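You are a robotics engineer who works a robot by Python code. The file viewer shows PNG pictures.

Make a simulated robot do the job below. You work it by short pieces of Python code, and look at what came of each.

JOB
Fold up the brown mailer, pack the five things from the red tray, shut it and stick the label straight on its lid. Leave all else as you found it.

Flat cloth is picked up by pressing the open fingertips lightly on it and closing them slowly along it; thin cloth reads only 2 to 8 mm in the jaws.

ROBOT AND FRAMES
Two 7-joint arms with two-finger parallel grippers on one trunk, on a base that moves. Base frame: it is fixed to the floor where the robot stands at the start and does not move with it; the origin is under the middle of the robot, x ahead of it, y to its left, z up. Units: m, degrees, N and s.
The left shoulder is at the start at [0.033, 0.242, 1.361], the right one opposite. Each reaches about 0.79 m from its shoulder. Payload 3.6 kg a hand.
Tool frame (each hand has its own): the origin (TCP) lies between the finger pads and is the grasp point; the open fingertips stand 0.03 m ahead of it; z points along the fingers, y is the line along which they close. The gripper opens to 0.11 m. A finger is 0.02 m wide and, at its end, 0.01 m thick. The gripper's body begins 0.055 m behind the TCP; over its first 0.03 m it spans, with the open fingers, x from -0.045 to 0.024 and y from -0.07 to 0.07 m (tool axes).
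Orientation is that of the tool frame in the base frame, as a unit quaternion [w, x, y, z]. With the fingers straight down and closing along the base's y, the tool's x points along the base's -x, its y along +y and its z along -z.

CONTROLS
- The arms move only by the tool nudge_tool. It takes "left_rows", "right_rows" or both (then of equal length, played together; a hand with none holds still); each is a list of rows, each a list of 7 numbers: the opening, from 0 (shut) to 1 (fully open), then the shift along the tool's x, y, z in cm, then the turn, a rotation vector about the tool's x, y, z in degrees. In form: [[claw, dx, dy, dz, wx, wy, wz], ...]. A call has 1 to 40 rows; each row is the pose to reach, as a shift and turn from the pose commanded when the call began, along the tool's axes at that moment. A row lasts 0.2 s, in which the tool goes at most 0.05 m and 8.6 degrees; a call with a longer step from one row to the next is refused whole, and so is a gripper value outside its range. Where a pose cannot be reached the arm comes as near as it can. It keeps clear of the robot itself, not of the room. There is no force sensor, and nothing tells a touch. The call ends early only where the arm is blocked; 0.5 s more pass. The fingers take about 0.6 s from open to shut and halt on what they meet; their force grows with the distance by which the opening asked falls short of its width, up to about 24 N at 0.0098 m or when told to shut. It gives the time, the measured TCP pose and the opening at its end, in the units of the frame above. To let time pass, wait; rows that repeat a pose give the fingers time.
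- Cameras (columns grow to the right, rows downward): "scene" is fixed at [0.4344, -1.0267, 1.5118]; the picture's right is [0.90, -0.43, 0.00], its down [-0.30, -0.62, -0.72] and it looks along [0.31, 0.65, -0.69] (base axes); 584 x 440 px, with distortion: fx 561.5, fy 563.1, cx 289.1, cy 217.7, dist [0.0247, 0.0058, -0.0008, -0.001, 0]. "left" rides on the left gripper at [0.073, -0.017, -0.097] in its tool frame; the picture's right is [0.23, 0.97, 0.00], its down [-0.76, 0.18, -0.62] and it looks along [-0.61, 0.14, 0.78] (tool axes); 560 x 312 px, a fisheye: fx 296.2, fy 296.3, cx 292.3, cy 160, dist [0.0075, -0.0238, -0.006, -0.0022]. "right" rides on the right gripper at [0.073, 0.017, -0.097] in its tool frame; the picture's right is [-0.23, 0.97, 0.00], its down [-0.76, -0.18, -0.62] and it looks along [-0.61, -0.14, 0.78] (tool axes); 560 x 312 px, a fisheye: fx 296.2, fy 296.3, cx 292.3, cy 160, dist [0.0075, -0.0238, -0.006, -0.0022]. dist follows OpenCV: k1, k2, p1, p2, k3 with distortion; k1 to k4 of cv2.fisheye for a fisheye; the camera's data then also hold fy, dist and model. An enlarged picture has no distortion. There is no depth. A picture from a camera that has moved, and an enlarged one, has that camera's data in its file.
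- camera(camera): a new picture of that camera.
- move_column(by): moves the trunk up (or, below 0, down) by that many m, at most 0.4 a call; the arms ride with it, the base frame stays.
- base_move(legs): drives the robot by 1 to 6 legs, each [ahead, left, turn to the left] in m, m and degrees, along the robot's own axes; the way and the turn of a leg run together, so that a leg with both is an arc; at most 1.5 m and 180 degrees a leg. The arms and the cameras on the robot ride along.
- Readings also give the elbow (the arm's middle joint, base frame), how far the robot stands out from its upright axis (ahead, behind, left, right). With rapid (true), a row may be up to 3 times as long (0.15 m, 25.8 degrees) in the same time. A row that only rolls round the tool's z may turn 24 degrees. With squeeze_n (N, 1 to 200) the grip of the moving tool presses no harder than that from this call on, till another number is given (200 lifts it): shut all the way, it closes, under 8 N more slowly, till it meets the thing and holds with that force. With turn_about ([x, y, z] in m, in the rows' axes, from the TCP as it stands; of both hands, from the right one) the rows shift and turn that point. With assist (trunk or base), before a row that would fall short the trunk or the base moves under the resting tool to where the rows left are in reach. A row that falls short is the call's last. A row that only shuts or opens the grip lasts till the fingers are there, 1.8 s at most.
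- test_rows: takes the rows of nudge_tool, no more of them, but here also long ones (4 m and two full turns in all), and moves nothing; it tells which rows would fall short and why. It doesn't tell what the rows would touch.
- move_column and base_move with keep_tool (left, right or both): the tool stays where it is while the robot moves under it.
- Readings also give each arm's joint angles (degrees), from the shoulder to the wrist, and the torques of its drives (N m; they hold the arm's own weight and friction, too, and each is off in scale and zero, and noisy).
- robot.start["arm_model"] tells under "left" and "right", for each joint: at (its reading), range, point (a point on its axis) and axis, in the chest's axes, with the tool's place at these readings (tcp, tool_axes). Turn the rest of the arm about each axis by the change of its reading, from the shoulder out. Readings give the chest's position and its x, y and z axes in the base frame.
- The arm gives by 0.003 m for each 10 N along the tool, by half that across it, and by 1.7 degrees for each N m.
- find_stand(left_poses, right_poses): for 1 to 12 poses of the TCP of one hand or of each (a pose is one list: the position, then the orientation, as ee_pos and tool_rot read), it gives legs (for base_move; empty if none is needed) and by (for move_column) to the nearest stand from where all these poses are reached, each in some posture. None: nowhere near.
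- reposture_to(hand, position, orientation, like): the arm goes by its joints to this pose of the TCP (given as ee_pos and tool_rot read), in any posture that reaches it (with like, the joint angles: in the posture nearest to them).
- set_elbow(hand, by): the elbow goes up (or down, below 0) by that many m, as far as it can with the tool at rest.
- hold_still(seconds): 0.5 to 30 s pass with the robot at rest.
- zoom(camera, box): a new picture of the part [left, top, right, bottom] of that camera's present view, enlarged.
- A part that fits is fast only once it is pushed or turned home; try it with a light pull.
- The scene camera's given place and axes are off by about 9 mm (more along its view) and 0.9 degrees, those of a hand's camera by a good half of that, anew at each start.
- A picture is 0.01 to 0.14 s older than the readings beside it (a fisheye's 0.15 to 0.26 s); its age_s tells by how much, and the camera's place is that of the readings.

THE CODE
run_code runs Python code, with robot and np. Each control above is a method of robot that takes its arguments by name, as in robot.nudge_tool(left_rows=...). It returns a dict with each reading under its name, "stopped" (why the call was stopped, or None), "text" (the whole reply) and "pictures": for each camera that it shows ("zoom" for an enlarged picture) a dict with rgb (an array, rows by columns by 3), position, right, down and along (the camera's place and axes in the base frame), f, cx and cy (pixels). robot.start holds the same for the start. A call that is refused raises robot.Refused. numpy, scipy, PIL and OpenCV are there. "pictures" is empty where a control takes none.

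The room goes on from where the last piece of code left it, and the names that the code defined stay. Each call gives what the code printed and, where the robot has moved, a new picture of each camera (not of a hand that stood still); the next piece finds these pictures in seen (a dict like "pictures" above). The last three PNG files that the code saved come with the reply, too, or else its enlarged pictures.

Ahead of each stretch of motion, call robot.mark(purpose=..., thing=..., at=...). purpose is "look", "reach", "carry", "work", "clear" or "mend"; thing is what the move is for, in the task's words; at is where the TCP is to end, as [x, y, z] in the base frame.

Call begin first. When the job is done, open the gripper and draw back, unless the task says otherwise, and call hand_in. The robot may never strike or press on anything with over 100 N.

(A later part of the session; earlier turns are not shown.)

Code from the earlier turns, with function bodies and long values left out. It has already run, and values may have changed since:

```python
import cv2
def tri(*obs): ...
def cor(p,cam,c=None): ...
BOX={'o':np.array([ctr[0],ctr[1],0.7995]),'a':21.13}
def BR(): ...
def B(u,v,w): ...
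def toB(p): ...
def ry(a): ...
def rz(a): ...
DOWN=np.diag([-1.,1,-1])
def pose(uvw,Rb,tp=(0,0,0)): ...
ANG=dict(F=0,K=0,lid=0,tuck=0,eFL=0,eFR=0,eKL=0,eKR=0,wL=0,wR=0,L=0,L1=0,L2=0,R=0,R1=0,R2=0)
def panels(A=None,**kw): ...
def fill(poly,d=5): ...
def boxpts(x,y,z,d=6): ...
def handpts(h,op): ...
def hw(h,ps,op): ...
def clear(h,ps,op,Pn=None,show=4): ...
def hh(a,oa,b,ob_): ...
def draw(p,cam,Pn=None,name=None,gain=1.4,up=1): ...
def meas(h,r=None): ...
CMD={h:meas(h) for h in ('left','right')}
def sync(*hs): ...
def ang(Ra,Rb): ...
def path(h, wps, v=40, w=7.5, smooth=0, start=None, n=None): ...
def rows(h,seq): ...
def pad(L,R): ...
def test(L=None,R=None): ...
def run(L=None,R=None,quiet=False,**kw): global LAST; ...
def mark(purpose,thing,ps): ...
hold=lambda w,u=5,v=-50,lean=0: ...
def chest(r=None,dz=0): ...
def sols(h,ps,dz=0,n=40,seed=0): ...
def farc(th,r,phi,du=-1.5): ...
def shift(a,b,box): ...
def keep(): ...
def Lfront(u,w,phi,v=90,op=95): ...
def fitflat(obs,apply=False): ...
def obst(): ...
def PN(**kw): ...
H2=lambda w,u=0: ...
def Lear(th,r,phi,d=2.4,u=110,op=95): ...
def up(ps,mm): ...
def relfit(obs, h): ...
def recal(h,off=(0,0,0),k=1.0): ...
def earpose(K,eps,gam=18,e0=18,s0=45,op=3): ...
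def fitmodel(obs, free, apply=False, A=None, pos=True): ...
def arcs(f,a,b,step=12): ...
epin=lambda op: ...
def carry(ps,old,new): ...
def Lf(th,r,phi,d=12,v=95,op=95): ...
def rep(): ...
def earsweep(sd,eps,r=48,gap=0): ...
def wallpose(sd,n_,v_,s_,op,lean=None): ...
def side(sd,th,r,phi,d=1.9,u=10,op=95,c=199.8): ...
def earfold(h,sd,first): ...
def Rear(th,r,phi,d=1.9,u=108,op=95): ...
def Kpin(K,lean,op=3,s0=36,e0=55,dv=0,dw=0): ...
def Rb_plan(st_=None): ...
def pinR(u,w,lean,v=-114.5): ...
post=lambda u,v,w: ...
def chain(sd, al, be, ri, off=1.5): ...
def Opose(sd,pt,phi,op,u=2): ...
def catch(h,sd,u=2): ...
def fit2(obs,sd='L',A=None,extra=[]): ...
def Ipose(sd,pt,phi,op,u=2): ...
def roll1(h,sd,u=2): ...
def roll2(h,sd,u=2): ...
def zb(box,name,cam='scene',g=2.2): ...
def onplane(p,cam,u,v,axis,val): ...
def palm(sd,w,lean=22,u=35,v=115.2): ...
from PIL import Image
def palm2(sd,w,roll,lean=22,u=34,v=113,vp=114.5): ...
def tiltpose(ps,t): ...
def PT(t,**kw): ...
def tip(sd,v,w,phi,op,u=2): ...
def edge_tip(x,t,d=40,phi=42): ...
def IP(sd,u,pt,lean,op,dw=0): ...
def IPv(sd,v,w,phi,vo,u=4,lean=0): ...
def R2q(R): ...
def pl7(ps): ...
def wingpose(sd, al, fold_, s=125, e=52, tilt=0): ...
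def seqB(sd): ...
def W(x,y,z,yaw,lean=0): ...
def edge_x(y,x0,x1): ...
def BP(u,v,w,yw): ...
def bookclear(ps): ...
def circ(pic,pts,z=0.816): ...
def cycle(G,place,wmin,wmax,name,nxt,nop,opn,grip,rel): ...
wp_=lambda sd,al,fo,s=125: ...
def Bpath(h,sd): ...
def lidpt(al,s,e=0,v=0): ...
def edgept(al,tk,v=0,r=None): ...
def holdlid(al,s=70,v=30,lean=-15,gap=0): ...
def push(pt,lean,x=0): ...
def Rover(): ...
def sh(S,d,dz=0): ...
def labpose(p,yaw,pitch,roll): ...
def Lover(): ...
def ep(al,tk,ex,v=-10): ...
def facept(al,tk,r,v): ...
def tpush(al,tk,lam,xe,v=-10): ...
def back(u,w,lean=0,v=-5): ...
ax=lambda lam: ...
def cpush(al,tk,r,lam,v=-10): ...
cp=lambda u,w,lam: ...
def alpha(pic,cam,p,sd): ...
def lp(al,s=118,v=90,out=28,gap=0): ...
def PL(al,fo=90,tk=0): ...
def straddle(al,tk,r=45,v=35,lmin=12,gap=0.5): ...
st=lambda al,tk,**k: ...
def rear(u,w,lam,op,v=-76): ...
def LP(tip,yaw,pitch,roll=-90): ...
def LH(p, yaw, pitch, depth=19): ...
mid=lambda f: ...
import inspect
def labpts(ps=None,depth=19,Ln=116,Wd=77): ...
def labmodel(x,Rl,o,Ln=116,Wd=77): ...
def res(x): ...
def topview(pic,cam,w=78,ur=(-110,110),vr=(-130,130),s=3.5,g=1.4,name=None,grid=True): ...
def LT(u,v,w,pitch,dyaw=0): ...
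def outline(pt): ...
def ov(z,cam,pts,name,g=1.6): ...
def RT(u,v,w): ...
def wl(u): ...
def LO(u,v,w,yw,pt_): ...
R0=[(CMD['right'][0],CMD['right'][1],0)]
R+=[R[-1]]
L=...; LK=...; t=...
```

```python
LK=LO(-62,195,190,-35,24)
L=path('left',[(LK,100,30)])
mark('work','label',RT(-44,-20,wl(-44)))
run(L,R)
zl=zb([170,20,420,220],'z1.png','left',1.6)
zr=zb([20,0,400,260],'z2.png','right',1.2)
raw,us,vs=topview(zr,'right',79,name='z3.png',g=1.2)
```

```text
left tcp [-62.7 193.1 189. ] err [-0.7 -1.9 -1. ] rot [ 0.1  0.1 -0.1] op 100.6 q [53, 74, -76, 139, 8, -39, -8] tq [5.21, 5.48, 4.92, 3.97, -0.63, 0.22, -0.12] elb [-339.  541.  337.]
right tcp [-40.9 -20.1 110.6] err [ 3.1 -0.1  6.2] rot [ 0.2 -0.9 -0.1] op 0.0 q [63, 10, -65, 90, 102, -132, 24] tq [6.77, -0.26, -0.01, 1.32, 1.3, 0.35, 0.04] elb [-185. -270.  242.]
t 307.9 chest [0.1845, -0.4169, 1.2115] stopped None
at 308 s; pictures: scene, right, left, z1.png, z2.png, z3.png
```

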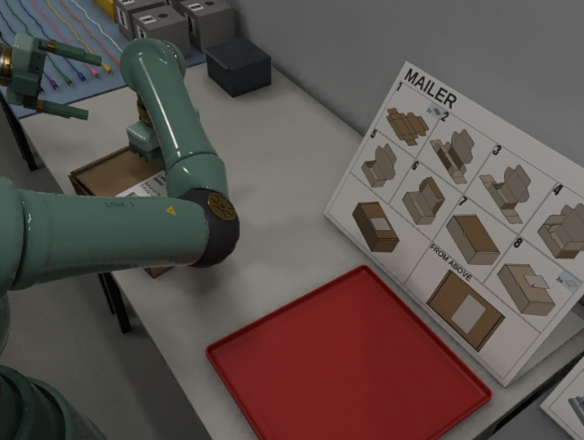

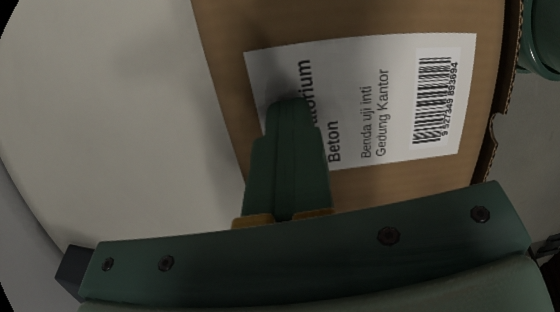

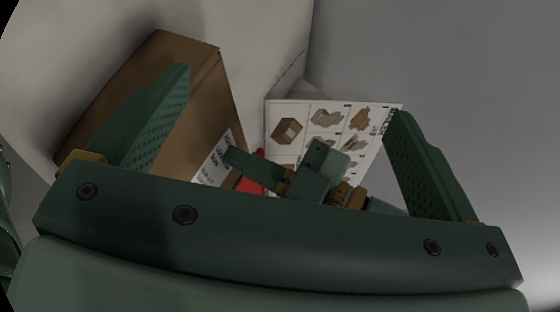

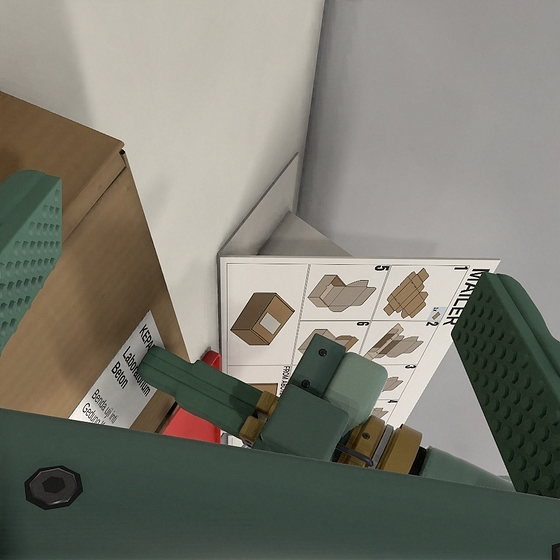

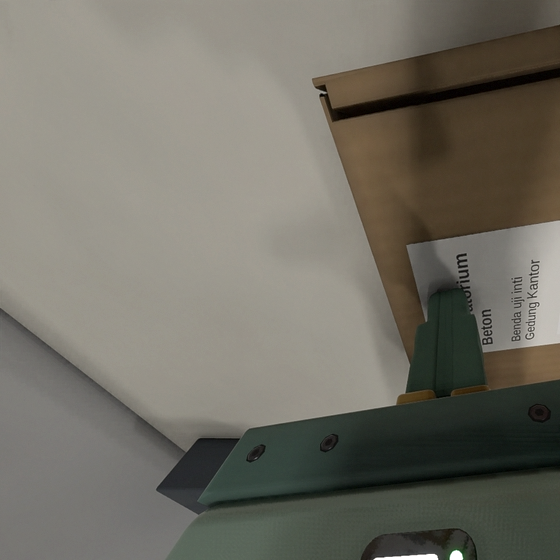

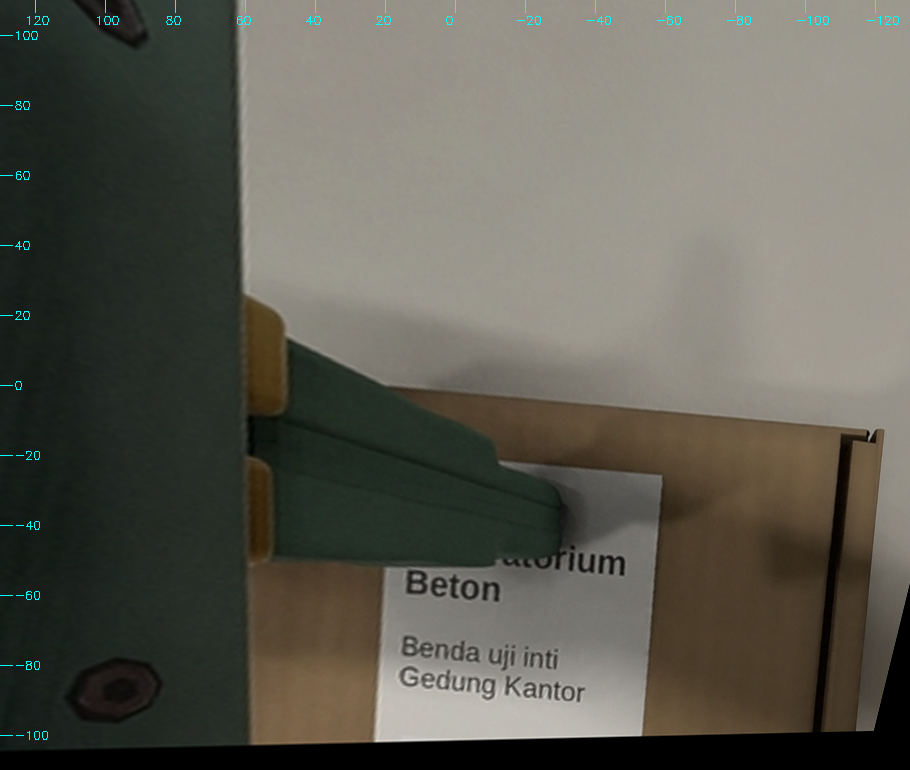

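```python
e=RT(48,-20,76)
R=path('right',[(RT(-36,-20,75),0,5),(e,0,11)]);R+=[R[-1]]
t=test(None,R)
mark('mend','mailer',e)
run(None,R)
zr=zb([150,0,560,260],'z2.png','right',1.2)
raw,us,vs=topview(zr,'right',80.5,name='z3.png',g=1.2)
```

```text
every row is in reach
left tcp [-64.7 193.9 190.5] err [-2.7 -1.1  0.5] rot [ 0.1  0.1 -0.1] op 100.6 q [53, 74, -76, 139, 8, -39, -8] tq [5.82, 6.09, 4.86, 3.81, -0.62, 0.31, -0.13] elb [-339.  541.  337.]
right tcp [ 45.  -19.7 109.9] err [-3.   0.3  3.9] rot [ 0.2 -0.   0.1] op 0.0 q [68, 0, -59, 62, 93, -124, 1] tq [14.02, -0.73, 2.97, 1.36, -0.86, -0.17, -0.07] elb [-165. -219.  271.]
t 310.4 chest [0.1834, -0.4174, 1.2095] stopped None
at 310 s; pictures: scene, right, z2.png, z3.png
```

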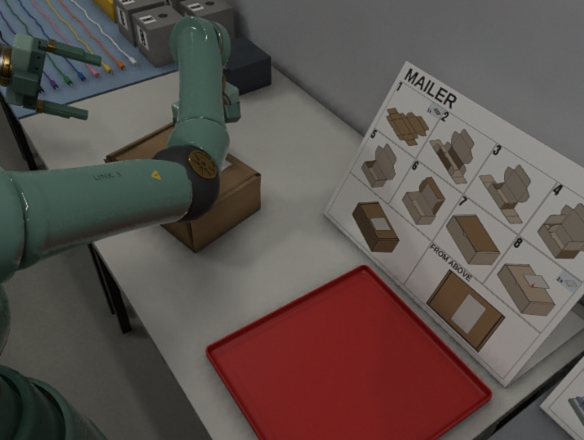

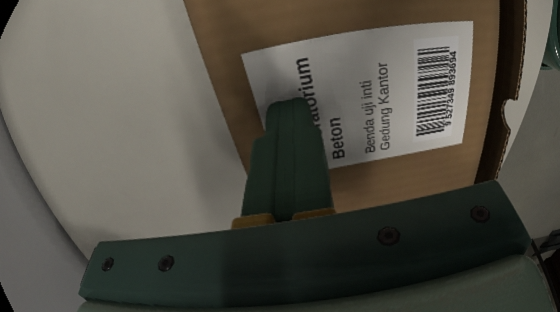

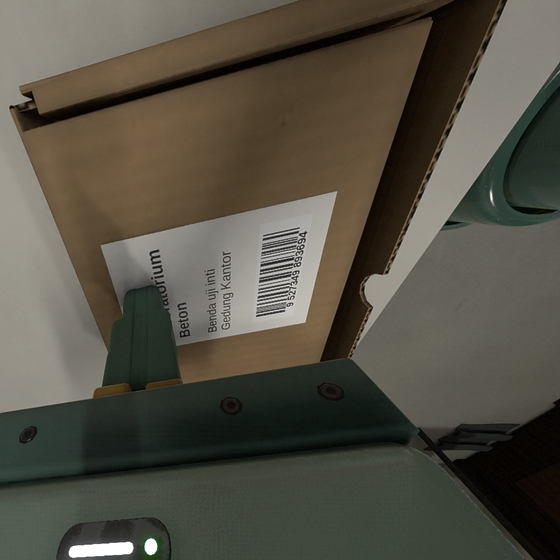

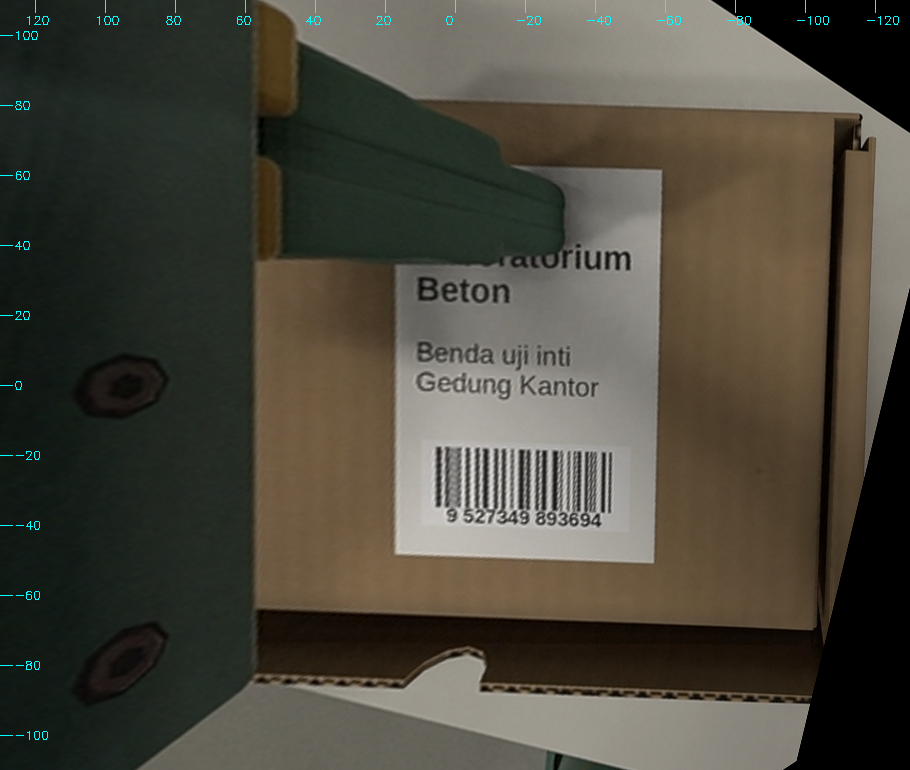

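```python
e=RT(34,-20,76)
R=path('right',[(e,0,4)]);R+=[R[-1]]
mark('mend','mailer',e)
run(None,R)
zr=zb([150,0,560,260],'z2.png','right',1.2)
raw,us,vs=topview(zr,'right',79,name='z3.png',g=1.2)
zb([90,90,290,270],'z1.png','scene',1.8)
```

```text
left tcp [-64.2 194.  190.1] err [-2.2 -1.   0.1] rot [ 0.1  0.1 -0.1] op 100.6 q [53, 74, -76, 139, 8, -39, -8] tq [5.68, 5.97, 4.65, 3.9, -0.6, 0.23, -0.11] elb [-339.  541.  337.]
right tcp [ 34.2 -19.1 110.4] err [0.2 0.9 4.4] rot [ 0.2 -0.5 -0.1] op 0.0 q [67, 2, -60, 67, 94, -125, 4] tq [12.45, -2.24, 2.34, 2.1, 0.29, -0.05, 0.0] elb [-166. -227.  264.]
t 311.5 chest [0.1843, -0.4169, 1.2105] stopped None
at 312 s; pictures: scene, right, z2.png, z3.png, z1.png
```

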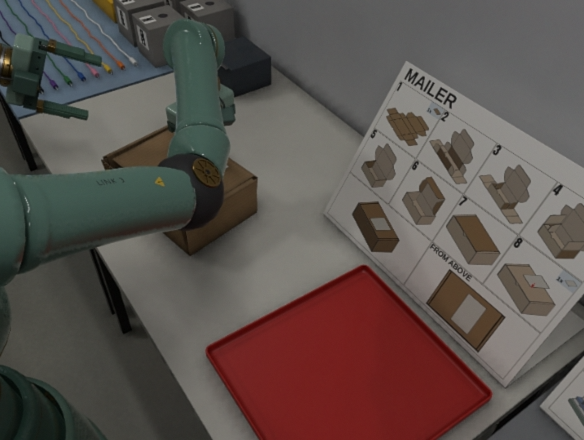

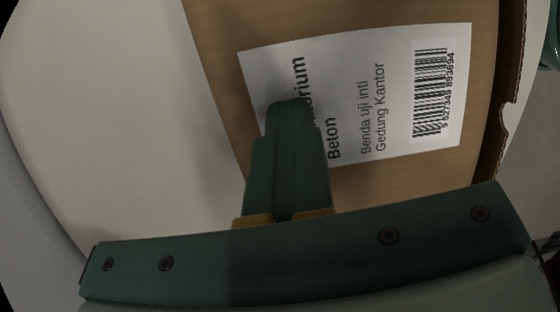

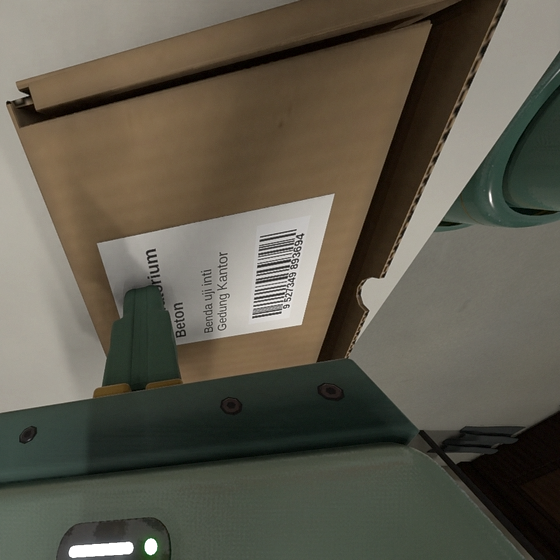

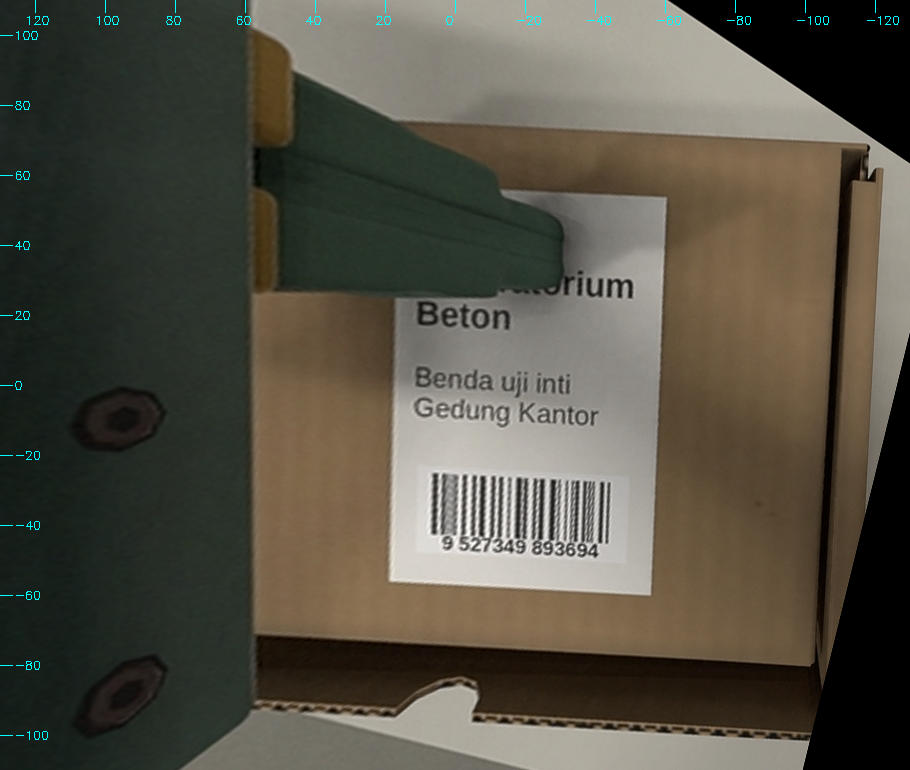

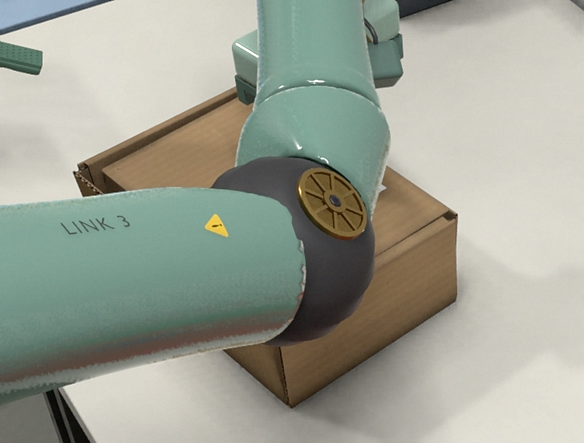

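```python
Pn=PL(-1,90,85)
for k in ('wL','tuck','F','K','eKL','eFL','L','L1','L2'): print(k,np.round(Pn[k],0).tolist())
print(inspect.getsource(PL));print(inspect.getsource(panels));print(ANG)
zs1=zb([100,135,150,185],'z1.png','scene',1.8)
zs2=zb([165,160,275,265],'z2.png','scene',1.8)
zl=zb([30,10,270,200],'z3.png','left',2.0)
```

```text
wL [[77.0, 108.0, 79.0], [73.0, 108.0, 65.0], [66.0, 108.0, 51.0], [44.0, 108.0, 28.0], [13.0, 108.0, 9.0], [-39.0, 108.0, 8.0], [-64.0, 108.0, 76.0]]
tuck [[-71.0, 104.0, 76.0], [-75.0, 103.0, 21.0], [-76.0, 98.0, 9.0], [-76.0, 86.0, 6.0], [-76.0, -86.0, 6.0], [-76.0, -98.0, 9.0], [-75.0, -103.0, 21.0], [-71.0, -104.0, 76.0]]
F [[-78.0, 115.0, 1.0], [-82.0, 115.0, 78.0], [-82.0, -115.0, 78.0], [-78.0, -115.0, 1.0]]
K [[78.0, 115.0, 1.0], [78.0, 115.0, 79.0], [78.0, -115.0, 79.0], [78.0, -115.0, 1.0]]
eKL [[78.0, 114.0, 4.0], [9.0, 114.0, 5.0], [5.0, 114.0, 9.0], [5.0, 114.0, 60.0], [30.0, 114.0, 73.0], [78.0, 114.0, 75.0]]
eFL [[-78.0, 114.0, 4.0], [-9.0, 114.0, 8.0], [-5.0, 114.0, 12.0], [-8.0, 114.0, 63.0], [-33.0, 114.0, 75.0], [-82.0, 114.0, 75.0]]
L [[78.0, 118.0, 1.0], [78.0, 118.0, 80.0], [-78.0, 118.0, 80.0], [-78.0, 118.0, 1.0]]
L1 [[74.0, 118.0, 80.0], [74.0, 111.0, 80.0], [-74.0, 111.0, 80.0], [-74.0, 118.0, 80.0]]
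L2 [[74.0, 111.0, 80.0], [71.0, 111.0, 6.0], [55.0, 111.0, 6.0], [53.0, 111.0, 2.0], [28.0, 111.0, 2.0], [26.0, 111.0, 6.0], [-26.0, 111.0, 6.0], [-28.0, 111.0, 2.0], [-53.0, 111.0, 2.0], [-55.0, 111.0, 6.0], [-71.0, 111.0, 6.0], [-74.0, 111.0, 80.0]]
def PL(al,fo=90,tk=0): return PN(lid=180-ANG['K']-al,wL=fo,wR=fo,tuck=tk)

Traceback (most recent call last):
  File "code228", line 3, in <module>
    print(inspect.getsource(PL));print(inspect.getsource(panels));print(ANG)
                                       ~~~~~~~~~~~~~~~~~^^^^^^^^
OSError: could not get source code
at 312 s; pictures: none, as the robot has not moved
```

```python
print(ANG)
zs1=zb([95,125,175,195],'z1.png','scene',1.8)
zs2=zb([165,160,275,265],'z2.png','scene',1.8)
zl=zb([30,10,270,200],'z3.png','left',2.0)
```

```text
{'F': np.float64(86.86618781377463), 'K': np.float64(89.61605687062682), 'lid': np.float64(52.17410990043077), 'tuck': 58, 'eFL': 90, 'eFR': 90, 'eKL': 90, 'eKR': 90, 'wL': 90, 'wR': 90, 'L': 90, 'L1': 90, 'L2': 90, 'R': 90, 'R1': 90, 'R2': 90}
at 312 s; pictures: z1.png, z2.png, z3.png
```

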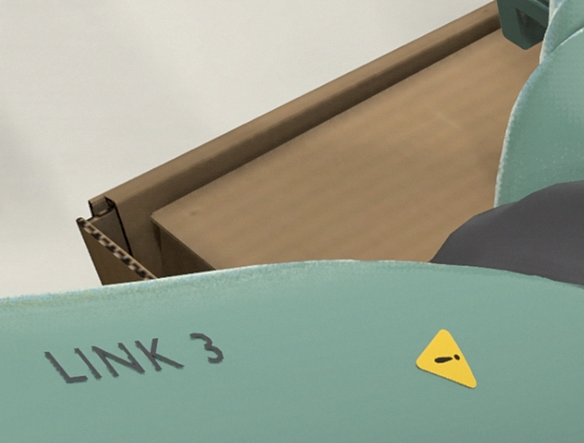

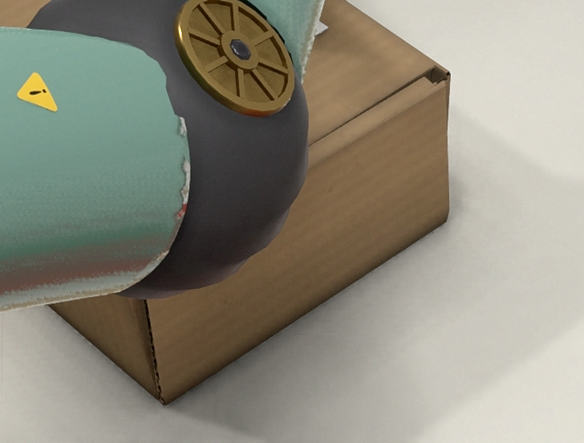

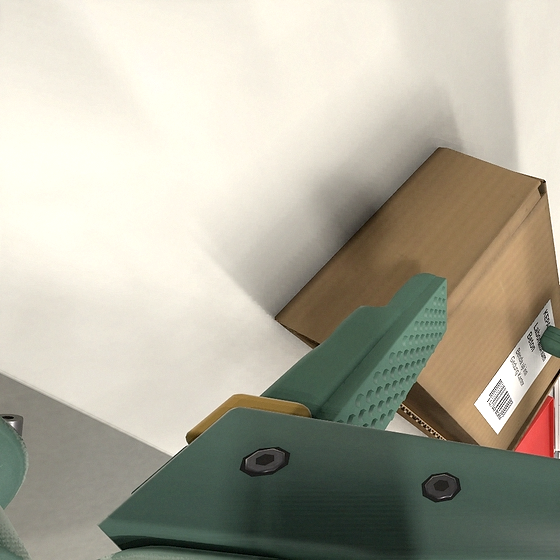

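```python
A=dict(ANG);A.update(lid=91,tuck=85)
obs=[(None,(-79,-119.5,0),zs2,'scene',165,404),(None,(78,-119.5,0),zs2,'scene',447,221),(None,(78,-119.5,81),zs2,'scene',446,81),
('K',2,zs2,'scene',450,72),('lid',1,zs1,'scene',152,214),('F',1,zs1,'scene',79,218),(None,(-78,119,81),zs1,'scene',90,199),
(None,(78,119.5,0),zl,'left',440,148),(None,(-78,119.5,0),zl,'left',275,318),(None,(78,119.5,81),zl,'left',541,179),
('lid',2,zr,'right',432,20),('lid',3,zr,'right',22,127),(None,(78,-119,81),zr,'right',15,83)]
x=fitmodel(obs,['K','F','lid'],A=A)
print(tri((cor(zs1,'scene'),152,214),(cor(zl,'left'),400,372)))
for nm,a,b in (('near left',(303,324),(474,402)),('near right',(334,194),(498,434))):
    X,e=tri((cor(zr,'right'),*a),(cor(zl,'left'),*b));print(nm,toB(X).round(1),e)
```

```text
shift [-10.77   2.28  -3.14] {'K': 86.4, 'F': 83.3, 'lid': 94.7} res mm [ 2.1  2.4  4.   0.3  2.4 -0.4  1.   1.   2.5 -0.6  1.7  2.7  2.9 -0.5 -1.3 -0.8 -2.7  0.   0.1  3.8  1.   2.3  1.7  0.9  2.   1. ]
(array([ 0.4953, -0.1711,  0.8754]), [0.0005, 0.0005])
near left [-57.   21.2  76.4] [0.0015, 0.0015]
near right [-60.5 -54.8  77.2] [0.0005, 0.0005]
at 312 s; pictures: none, as the robot has not moved
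```

```python
cw=B(-1.8,-19.5,0);BOX['a']-=2.8;BOX['o']=cw-BR()@np.array([3,-20,0])/1000
RB=rz(90)@ry(0)@DOWN
def RT(u,v,w,tilt=-2): return pose((u,v,w),ry(tilt)@RB,(0,0,30))
def ws(u): return 80.4-(42-u)*0.0375
cur=toB(CMD['right'][0]+CMD['right'][1][:,2]*0.03);print(cur.round(1), (ry(-10)@RB)[:,2])
R=[];u0,v0=cur[0],cur[1]
first=True
for (u,v) in ((20,-38),(3,-2),(-16,-38),(-40,-2)):
    R+=[((CMD['right'][0]+np.array([0,0,0.012]),CMD['right'][1]) if first else RT(u0,v0,ws(u0)+8))+(0,)]
    R+=[RT(u0+0.65*(u-u0),v0+0.65*(v-v0),ws(u)+14)+(0,),RT(u,v,ws(u)+7)+(0,),RT(u,v,ws(u)-4.5)+(0,),RT(u,v,ws(u)-4.8)+(0,)]
    u0,v0=u,v;first=False
R+=[R[-1]]
t=test(None,R)
if 'every row' in t['text']:
    mark('work','label',R[-1])
    run(None,R)
    zr=zb([20,0,420,260],'z2.png','right',1.2)
    pr=robot.camera(camera='right')['pictures']['right']
    raw,us,vs=topview(pr,'right',78,name='z3.png',g=1.2)
    zl=zb([150,90,290,200],'z1.png','left',1.6)
```

```text
[ 38.8 -18.8  76. ] [ 0.1736  0.     -0.9848]
every row is in reach
left tcp [-70.1 190.  190.1] err [-2.5 -1.3  0.1] rot [ 0.1  0.1 -0.1] op 100.6 q [53, 74, -76, 138, 8, -39, -8] tq [5.71, 5.58, 4.81, 3.6, -0.55, 0.3, -0.14] elb [-362.  524.  337.]
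right tcp [-42.1  -1.4 107.4] err [-1.   0.6  4.9] rot [ 0.  -0.2 -0. ] op 0.0 q [62, 7, -66, 89, 99, -132, 28] tq [10.38, -1.26, 2.12, 1.54, -0.04, -0.01, -0.02] elb [-167. -260.  240.]
t 315.8 chest [0.1841, -0.4185, 1.2111] stopped None
at 316 s; pictures: scene, right, z2.png, z3.png, z1.png
```

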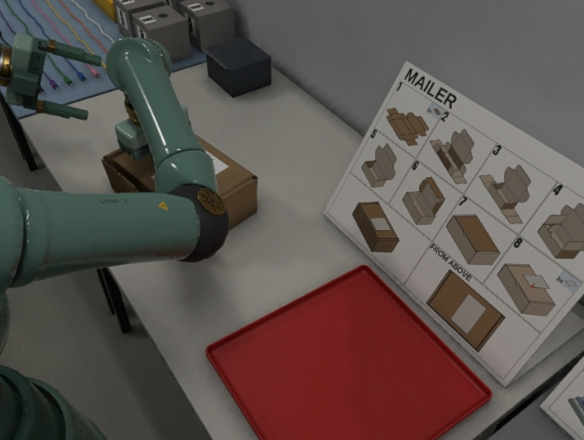

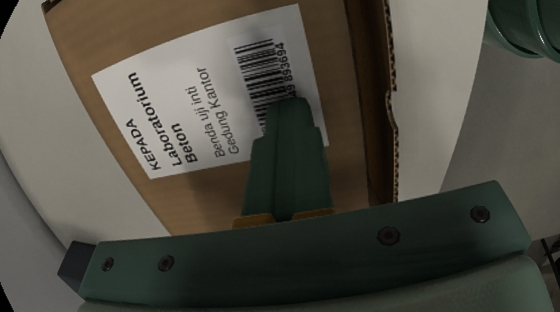

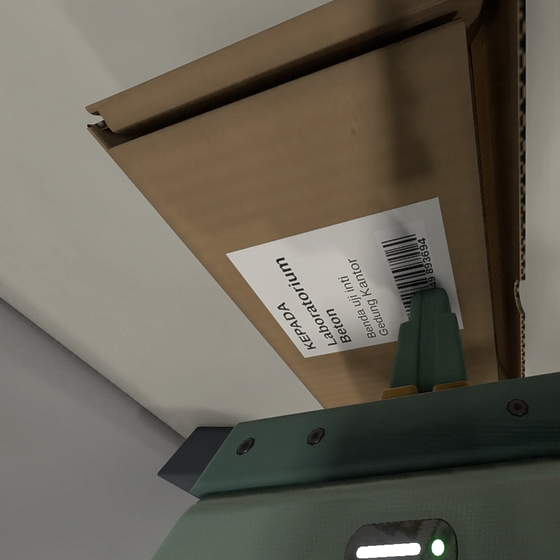

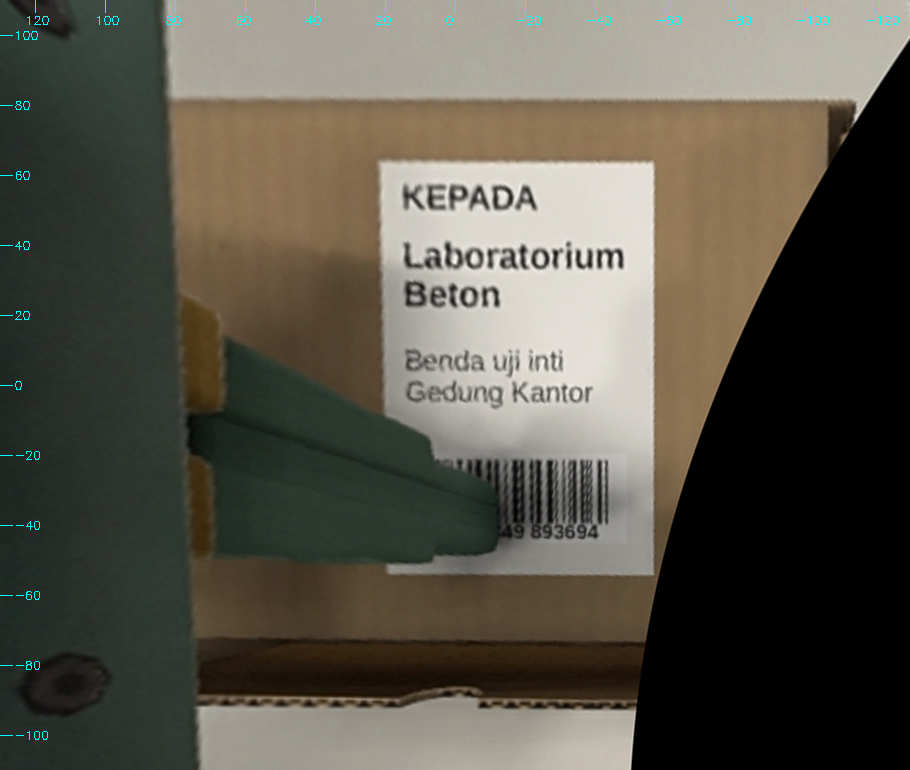

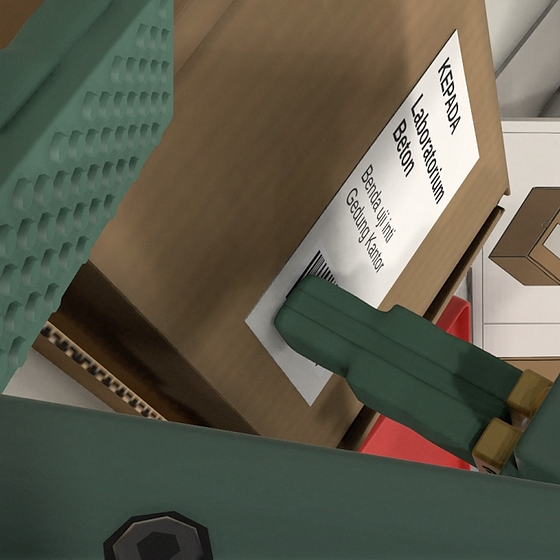

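```python
def RP(u,v,w,op,tilt=-10): return pose((u,v,w),ry(tilt)@RB,(0,-op/2,30))+(op,)
R=[RT(-40,-2,ws(-40)+8)+(0,),RP(-39,-14,100,20,-5),RP(-41,-29,101,48,-9),RP(-42,-36,96,57),RP(-42,-36,88,57),RP(-42,-36,79,57),RP(-42,-36,72,57),RP(-42,-36,71.5,57),RP(-42,-36,71.5,57)]
R2=[RP(-42,-36,71.5,o) for o in (52,47,43,39,36,34,34)]
t=test(None,R+R2)
if 'every row' in t['text']:
    mark('work','label',R[-1])
    run(None,R)
    zr=zb([100,0,520,260],'z2.png','right',1.4)
    pr=robot.camera(camera='right')['pictures']['right']
    raw,us,vs=topview(pr,'right',78,ur=(-130,100),name='z3.png',g=1.2)
    zl=zb([110,100,290,215],'z1.png','left',1.8)
```

```text
every row is in reach
left tcp [-70.2 190.  190.1] err [-2.6 -1.3  0.1] rot [ 0.1  0.1 -0.1] op 100.6 q [53, 74, -76, 139, 8, -39, -8] tq [5.45, 5.68, 4.59, 3.81, -0.57, 0.27, -0.09] elb [-362.  524.  337.]
right tcp [-76.8 -36.7 102.3] err [-1.5 -0.7  6.2] rot [ 0.2 -0.8  0. ] op 56.9 q [58, 16, -69, 107, 92, -132, 35] tq [9.4, -0.44, 2.59, 1.21, 0.16, 0.19, -0.02] elb [-188. -309.  217.]
t 317.7 chest [0.1849, -0.4173, 1.2106] stopped None
at 318 s; pictures: scene, right, z2.png, z3.png, z1.png
```

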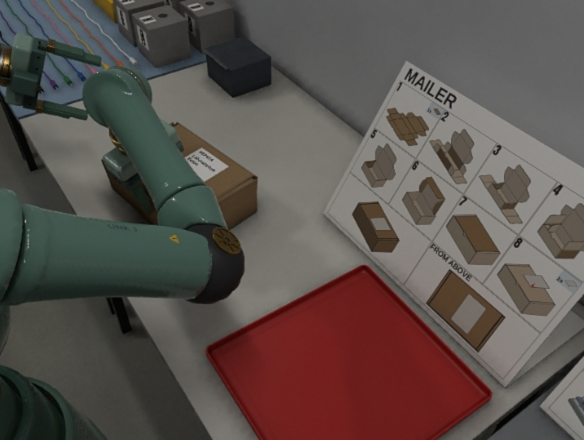

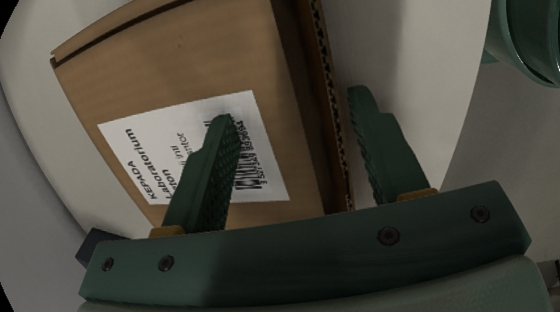

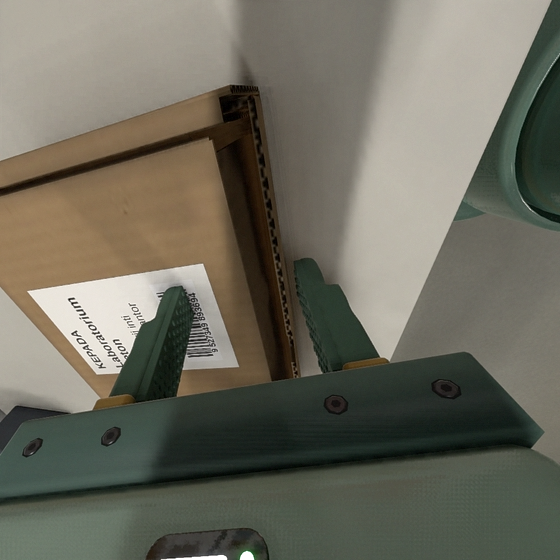

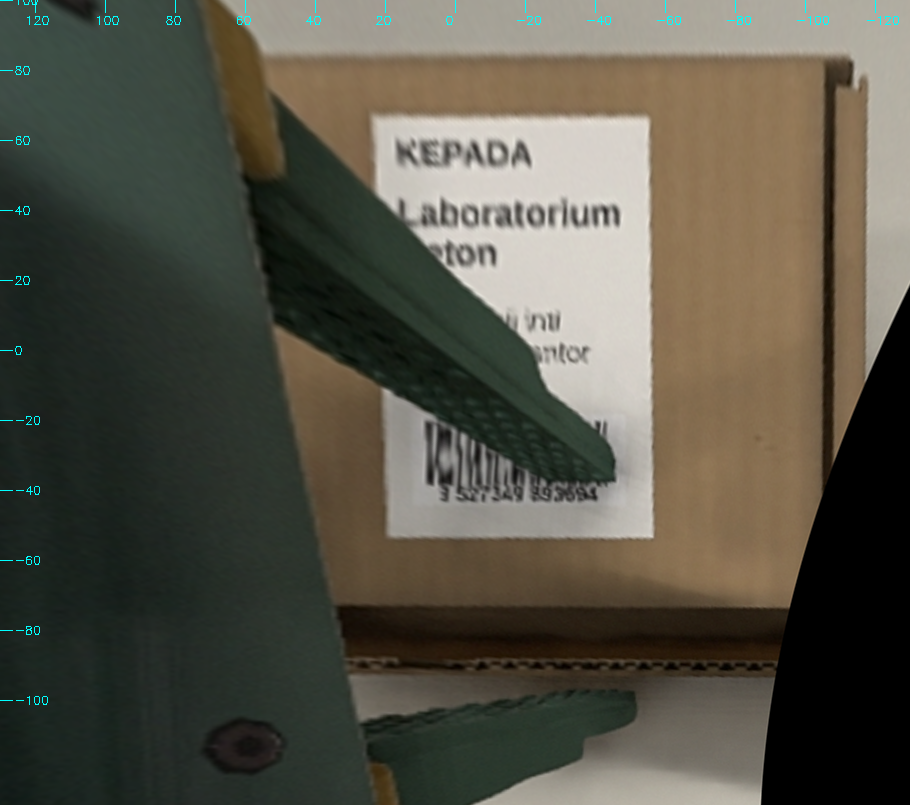

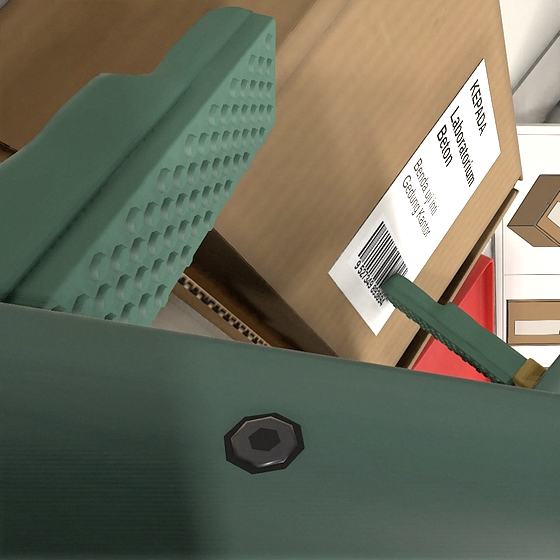

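```python
R2=[RP(-42,-36,71.5,o) for o in (52,47,43,39,36,34,34)]
mark('mend','mailer',R2[-1])
run(None,R2)
zr=zb([100,0,520,260],'z2.png','right',1.4)
pr=robot.camera(camera='right')['pictures']['right']
raw,us,vs=topview(pr,'right',78,ur=(-130,100),name='z3.png',g=1.2)
zs=zb([95,105,275,265],'z1.png','scene',1.8)
```

```text
left tcp [-70.6 190.3 190.4] err [-3.  -1.   0.4] rot [ 0.1  0.1 -0.1] op 100.6 q [53, 74, -76, 139, 8, -39, -8] tq [5.92, 6.5, 4.58, 4.03, -0.62, 0.27, -0.11] elb [-362.  524.  337.]
right tcp [-66.1 -34.  104.4] err [-2.1  2.   6.3] rot [ 0.1 -0.7  0.2] op 35.9 q [58, 15, -68, 105, 92, -131, 33] tq [10.36, 0.05, 2.62, 0.72, -0.33, -0.24, 0.05] elb [-185. -304.  223.]
t 319.2 chest [0.1844, -0.4171, 1.2105] stopped None
at 319 s; pictures: scene, right, z2.png, z3.png, z1.png
```

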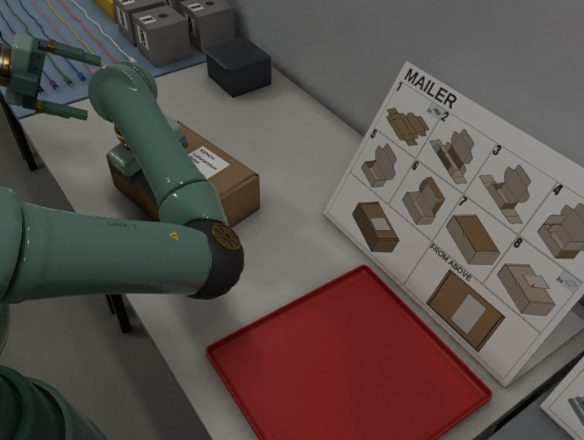

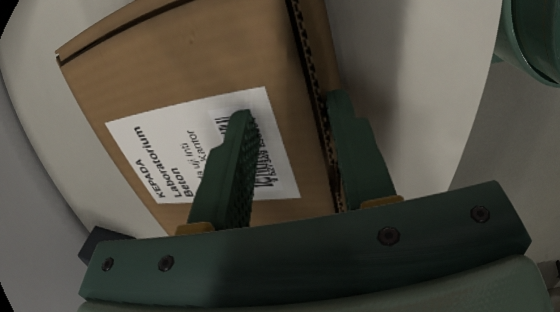

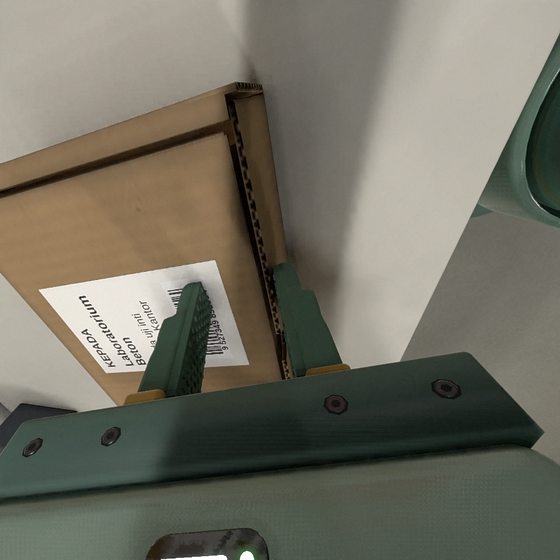

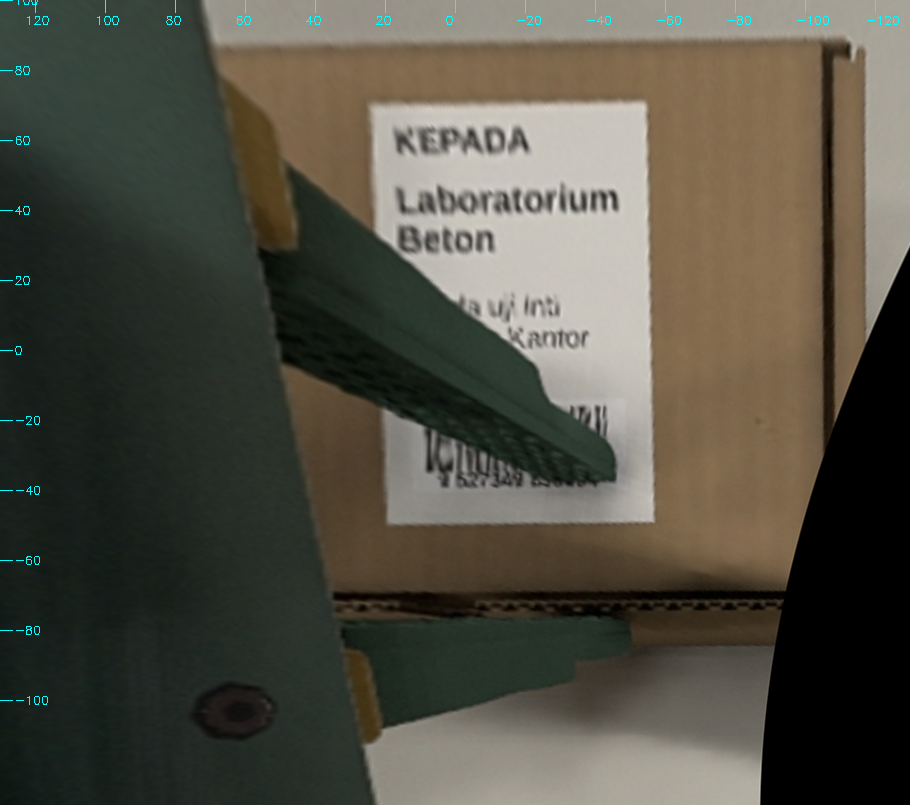

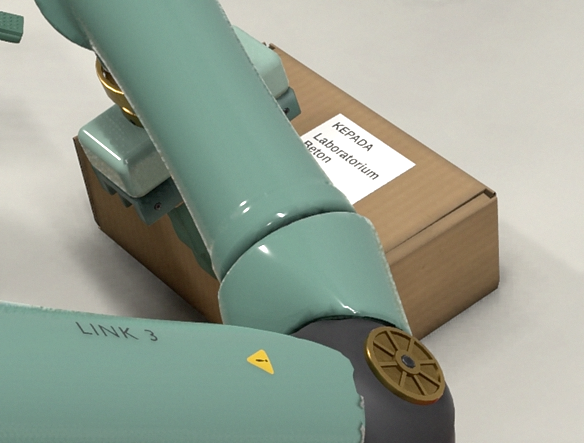

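```python
RF=pose((0,-85,245),ry(-4)@RB)
R=[RP(-43,-35,74,40),RP(-43,-35,82,44),RP(-43,-35,102,46)]
R+=path('right',[(RF,105,38)],start=R[-1]);R+=[R[-1]]
t=test(None,R)
if 'every row' in t['text']:
    mark('clear','mailer',RF)
    run(None,R)
    zr=zb([170,0,470,250],'z2.png','right',1.3)
    raw,us,vs=topview(zr,'right',79,name='z3.png',g=1.2)
    zl=zb([30,10,270,200],'z1.png','left',1.6)
```

```text
every row is in reach
left tcp [-68.8 190.1 189.9] err [-1.2 -1.2 -0.1] rot [ 0.1  0.1 -0.1] op 100.6 q [53, 74, -76, 139, 8, -39, -8] tq [6.1, 6.2, 4.82, 4.21, -0.61, 0.24, -0.14] elb [-362.  524.  337.]
right tcp [  0.2 -86.3 244.8] err [ 0.2 -1.3 -0.2] rot [ 0.2 -0.3  0.2] op 104.7 q [81, 20, -63, 96, 126, -141, 33] tq [15.88, -0.72, 6.01, 1.18, -0.11, -0.11, -0.01] elb [-136. -332.  336.]
t 321.2 chest [0.1846, -0.4172, 1.2101] stopped None
at 321 s; pictures: scene, right, z2.png, z3.png, z1.png
```

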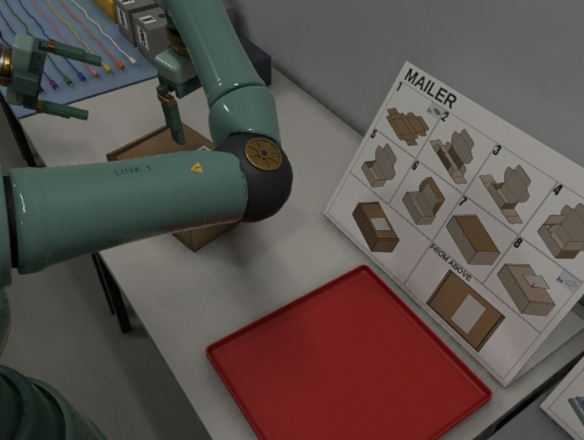

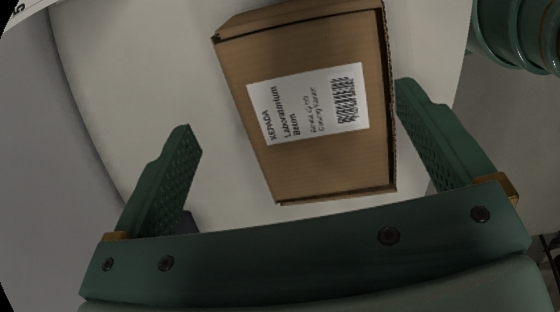

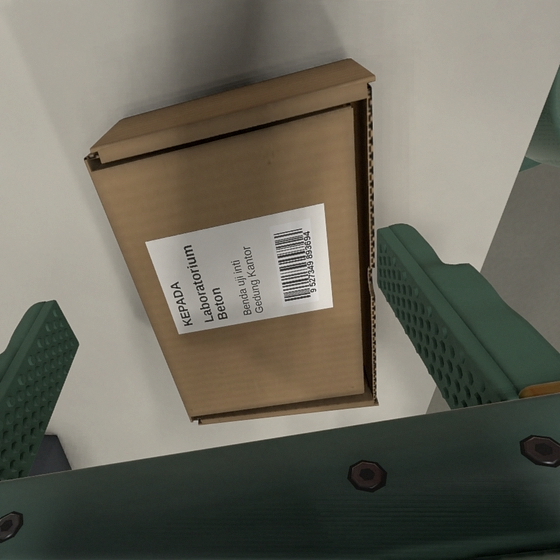

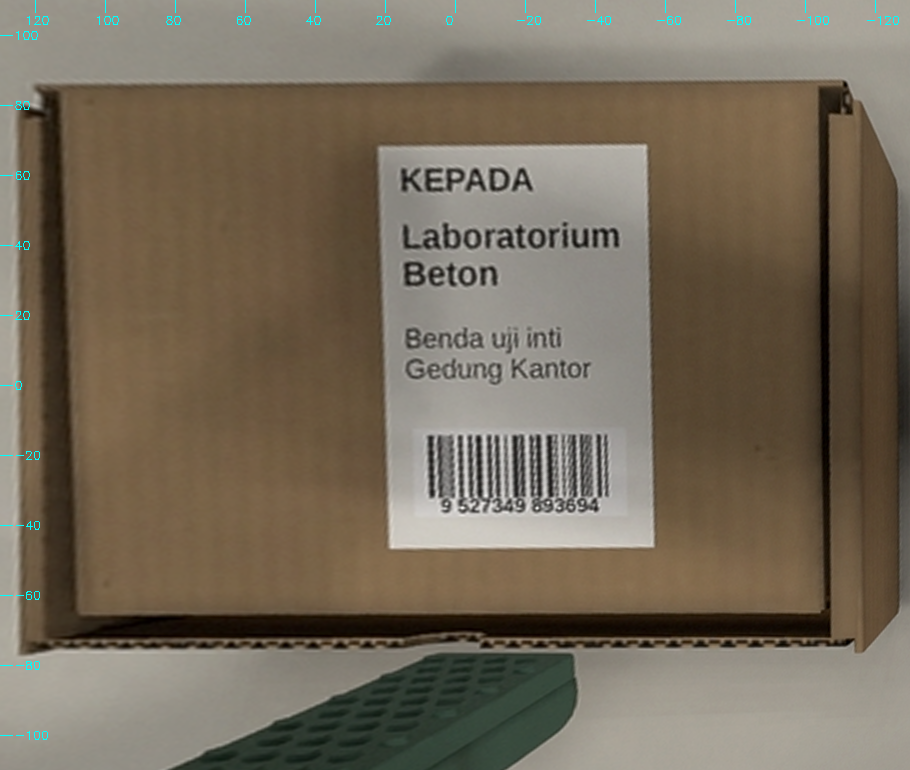

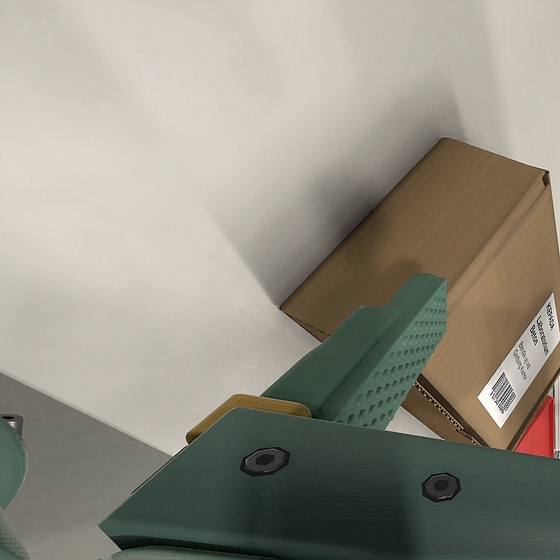

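```python
before=zr
r=robot.hold_still(seconds=3)
zr=zb([170,0,470,250],'z2.png','right',1.3)
g=lambda z:cv2.GaussianBlur(cv2.cvtColor(z['rgb'],cv2.COLOR_RGB2GRAY).astype(np.float32),(0,0),1.5)
d=np.abs(g(zr)-g(before));print('change',d.mean().round(2),d.max().round(1))
raw,us,vs=topview(zr,'right',lambda U,V:80.6-(42-U)*0.0375,s=5,name=None,g=1.0)
G=cv2.GaussianBlur(raw.astype(np.float32).mean(2),(0,0),1.5)
def edge(axis,c0,span,half=4,sg=1):
    P=[]
    for t in np.linspace(*span,25):
        if axis=='u':
            j=np.argmin(abs(vs-t));idx=np.where(abs(us-c0)<half)[0];pr_=np.gradient(G[:,j])[idx]*sg;P.append((t,us[idx[np.argmax(pr_)]]))
        else:
            i=np.argmin(abs(us-t));idx=np.where(abs(vs-c0)<half)[0];pr_=np.gradient(G[i,:])[idx]*sg;P.append((t,vs[idx[np.argmax(pr_)]]))
    P=np.array(P);k=np.polyfit(P[:,0],P[:,1],1);return round(float(np.degrees(np.arctan(k[0]))),2),round(float(P[:,1].mean()),1),round(float(np.std(P[:,1]-np.polyval(k,P[:,0]))),2)
print('label far',edge('u',67,(-50,15),sg=1),'label near',edge('u',-47,(-50,15),sg=-1),'lid back',edge('u',85,(-95,100),sg=1),'lid front',edge('u',-65,(-95,80),sg=-1))
print('label left',edge('v',20.5,(-42,62),sg=1),'label right',edge('v',-55.5,(-42,62),sg=-1),'lid right',edge('v',-104,(-55,75),half=3,sg=-1))
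zl=zb([190,100,275,185],'z1.png','left',1.6)
ps=robot.camera(camera='scene')['pictures']['scene']
Image.fromarray(cv2.resize(np.clip(ps['rgb']*1.5,0,255).astype(np.uint8),None,fx=2,fy=2,interpolation=cv2.INTER_CUBIC)).save('s.png')
Image.fromarray(cv2.resize(np.clip(robot.start['pictures']['scene']['rgb']*1.5,0,255).astype(np.uint8),None,fx=2,fy=2,interpolation=cv2.INTER_CUBIC)).save('s0.png')
```

```text
change 1.4 28.7
label far (-0.36, 67.4, 0.06) label near (-0.29, -47.0, 0.07) lid back (-0.24, 84.1, 0.96) lid front (-0.18, -66.1, 0.08)
label left (0.21, 19.7, 0.1) label right (0.23, -56.4, 0.07) lid right (0.15, -105.1, 0.09)
at 324 s; pictures: scene, z1.png, s.png, s0.png
```

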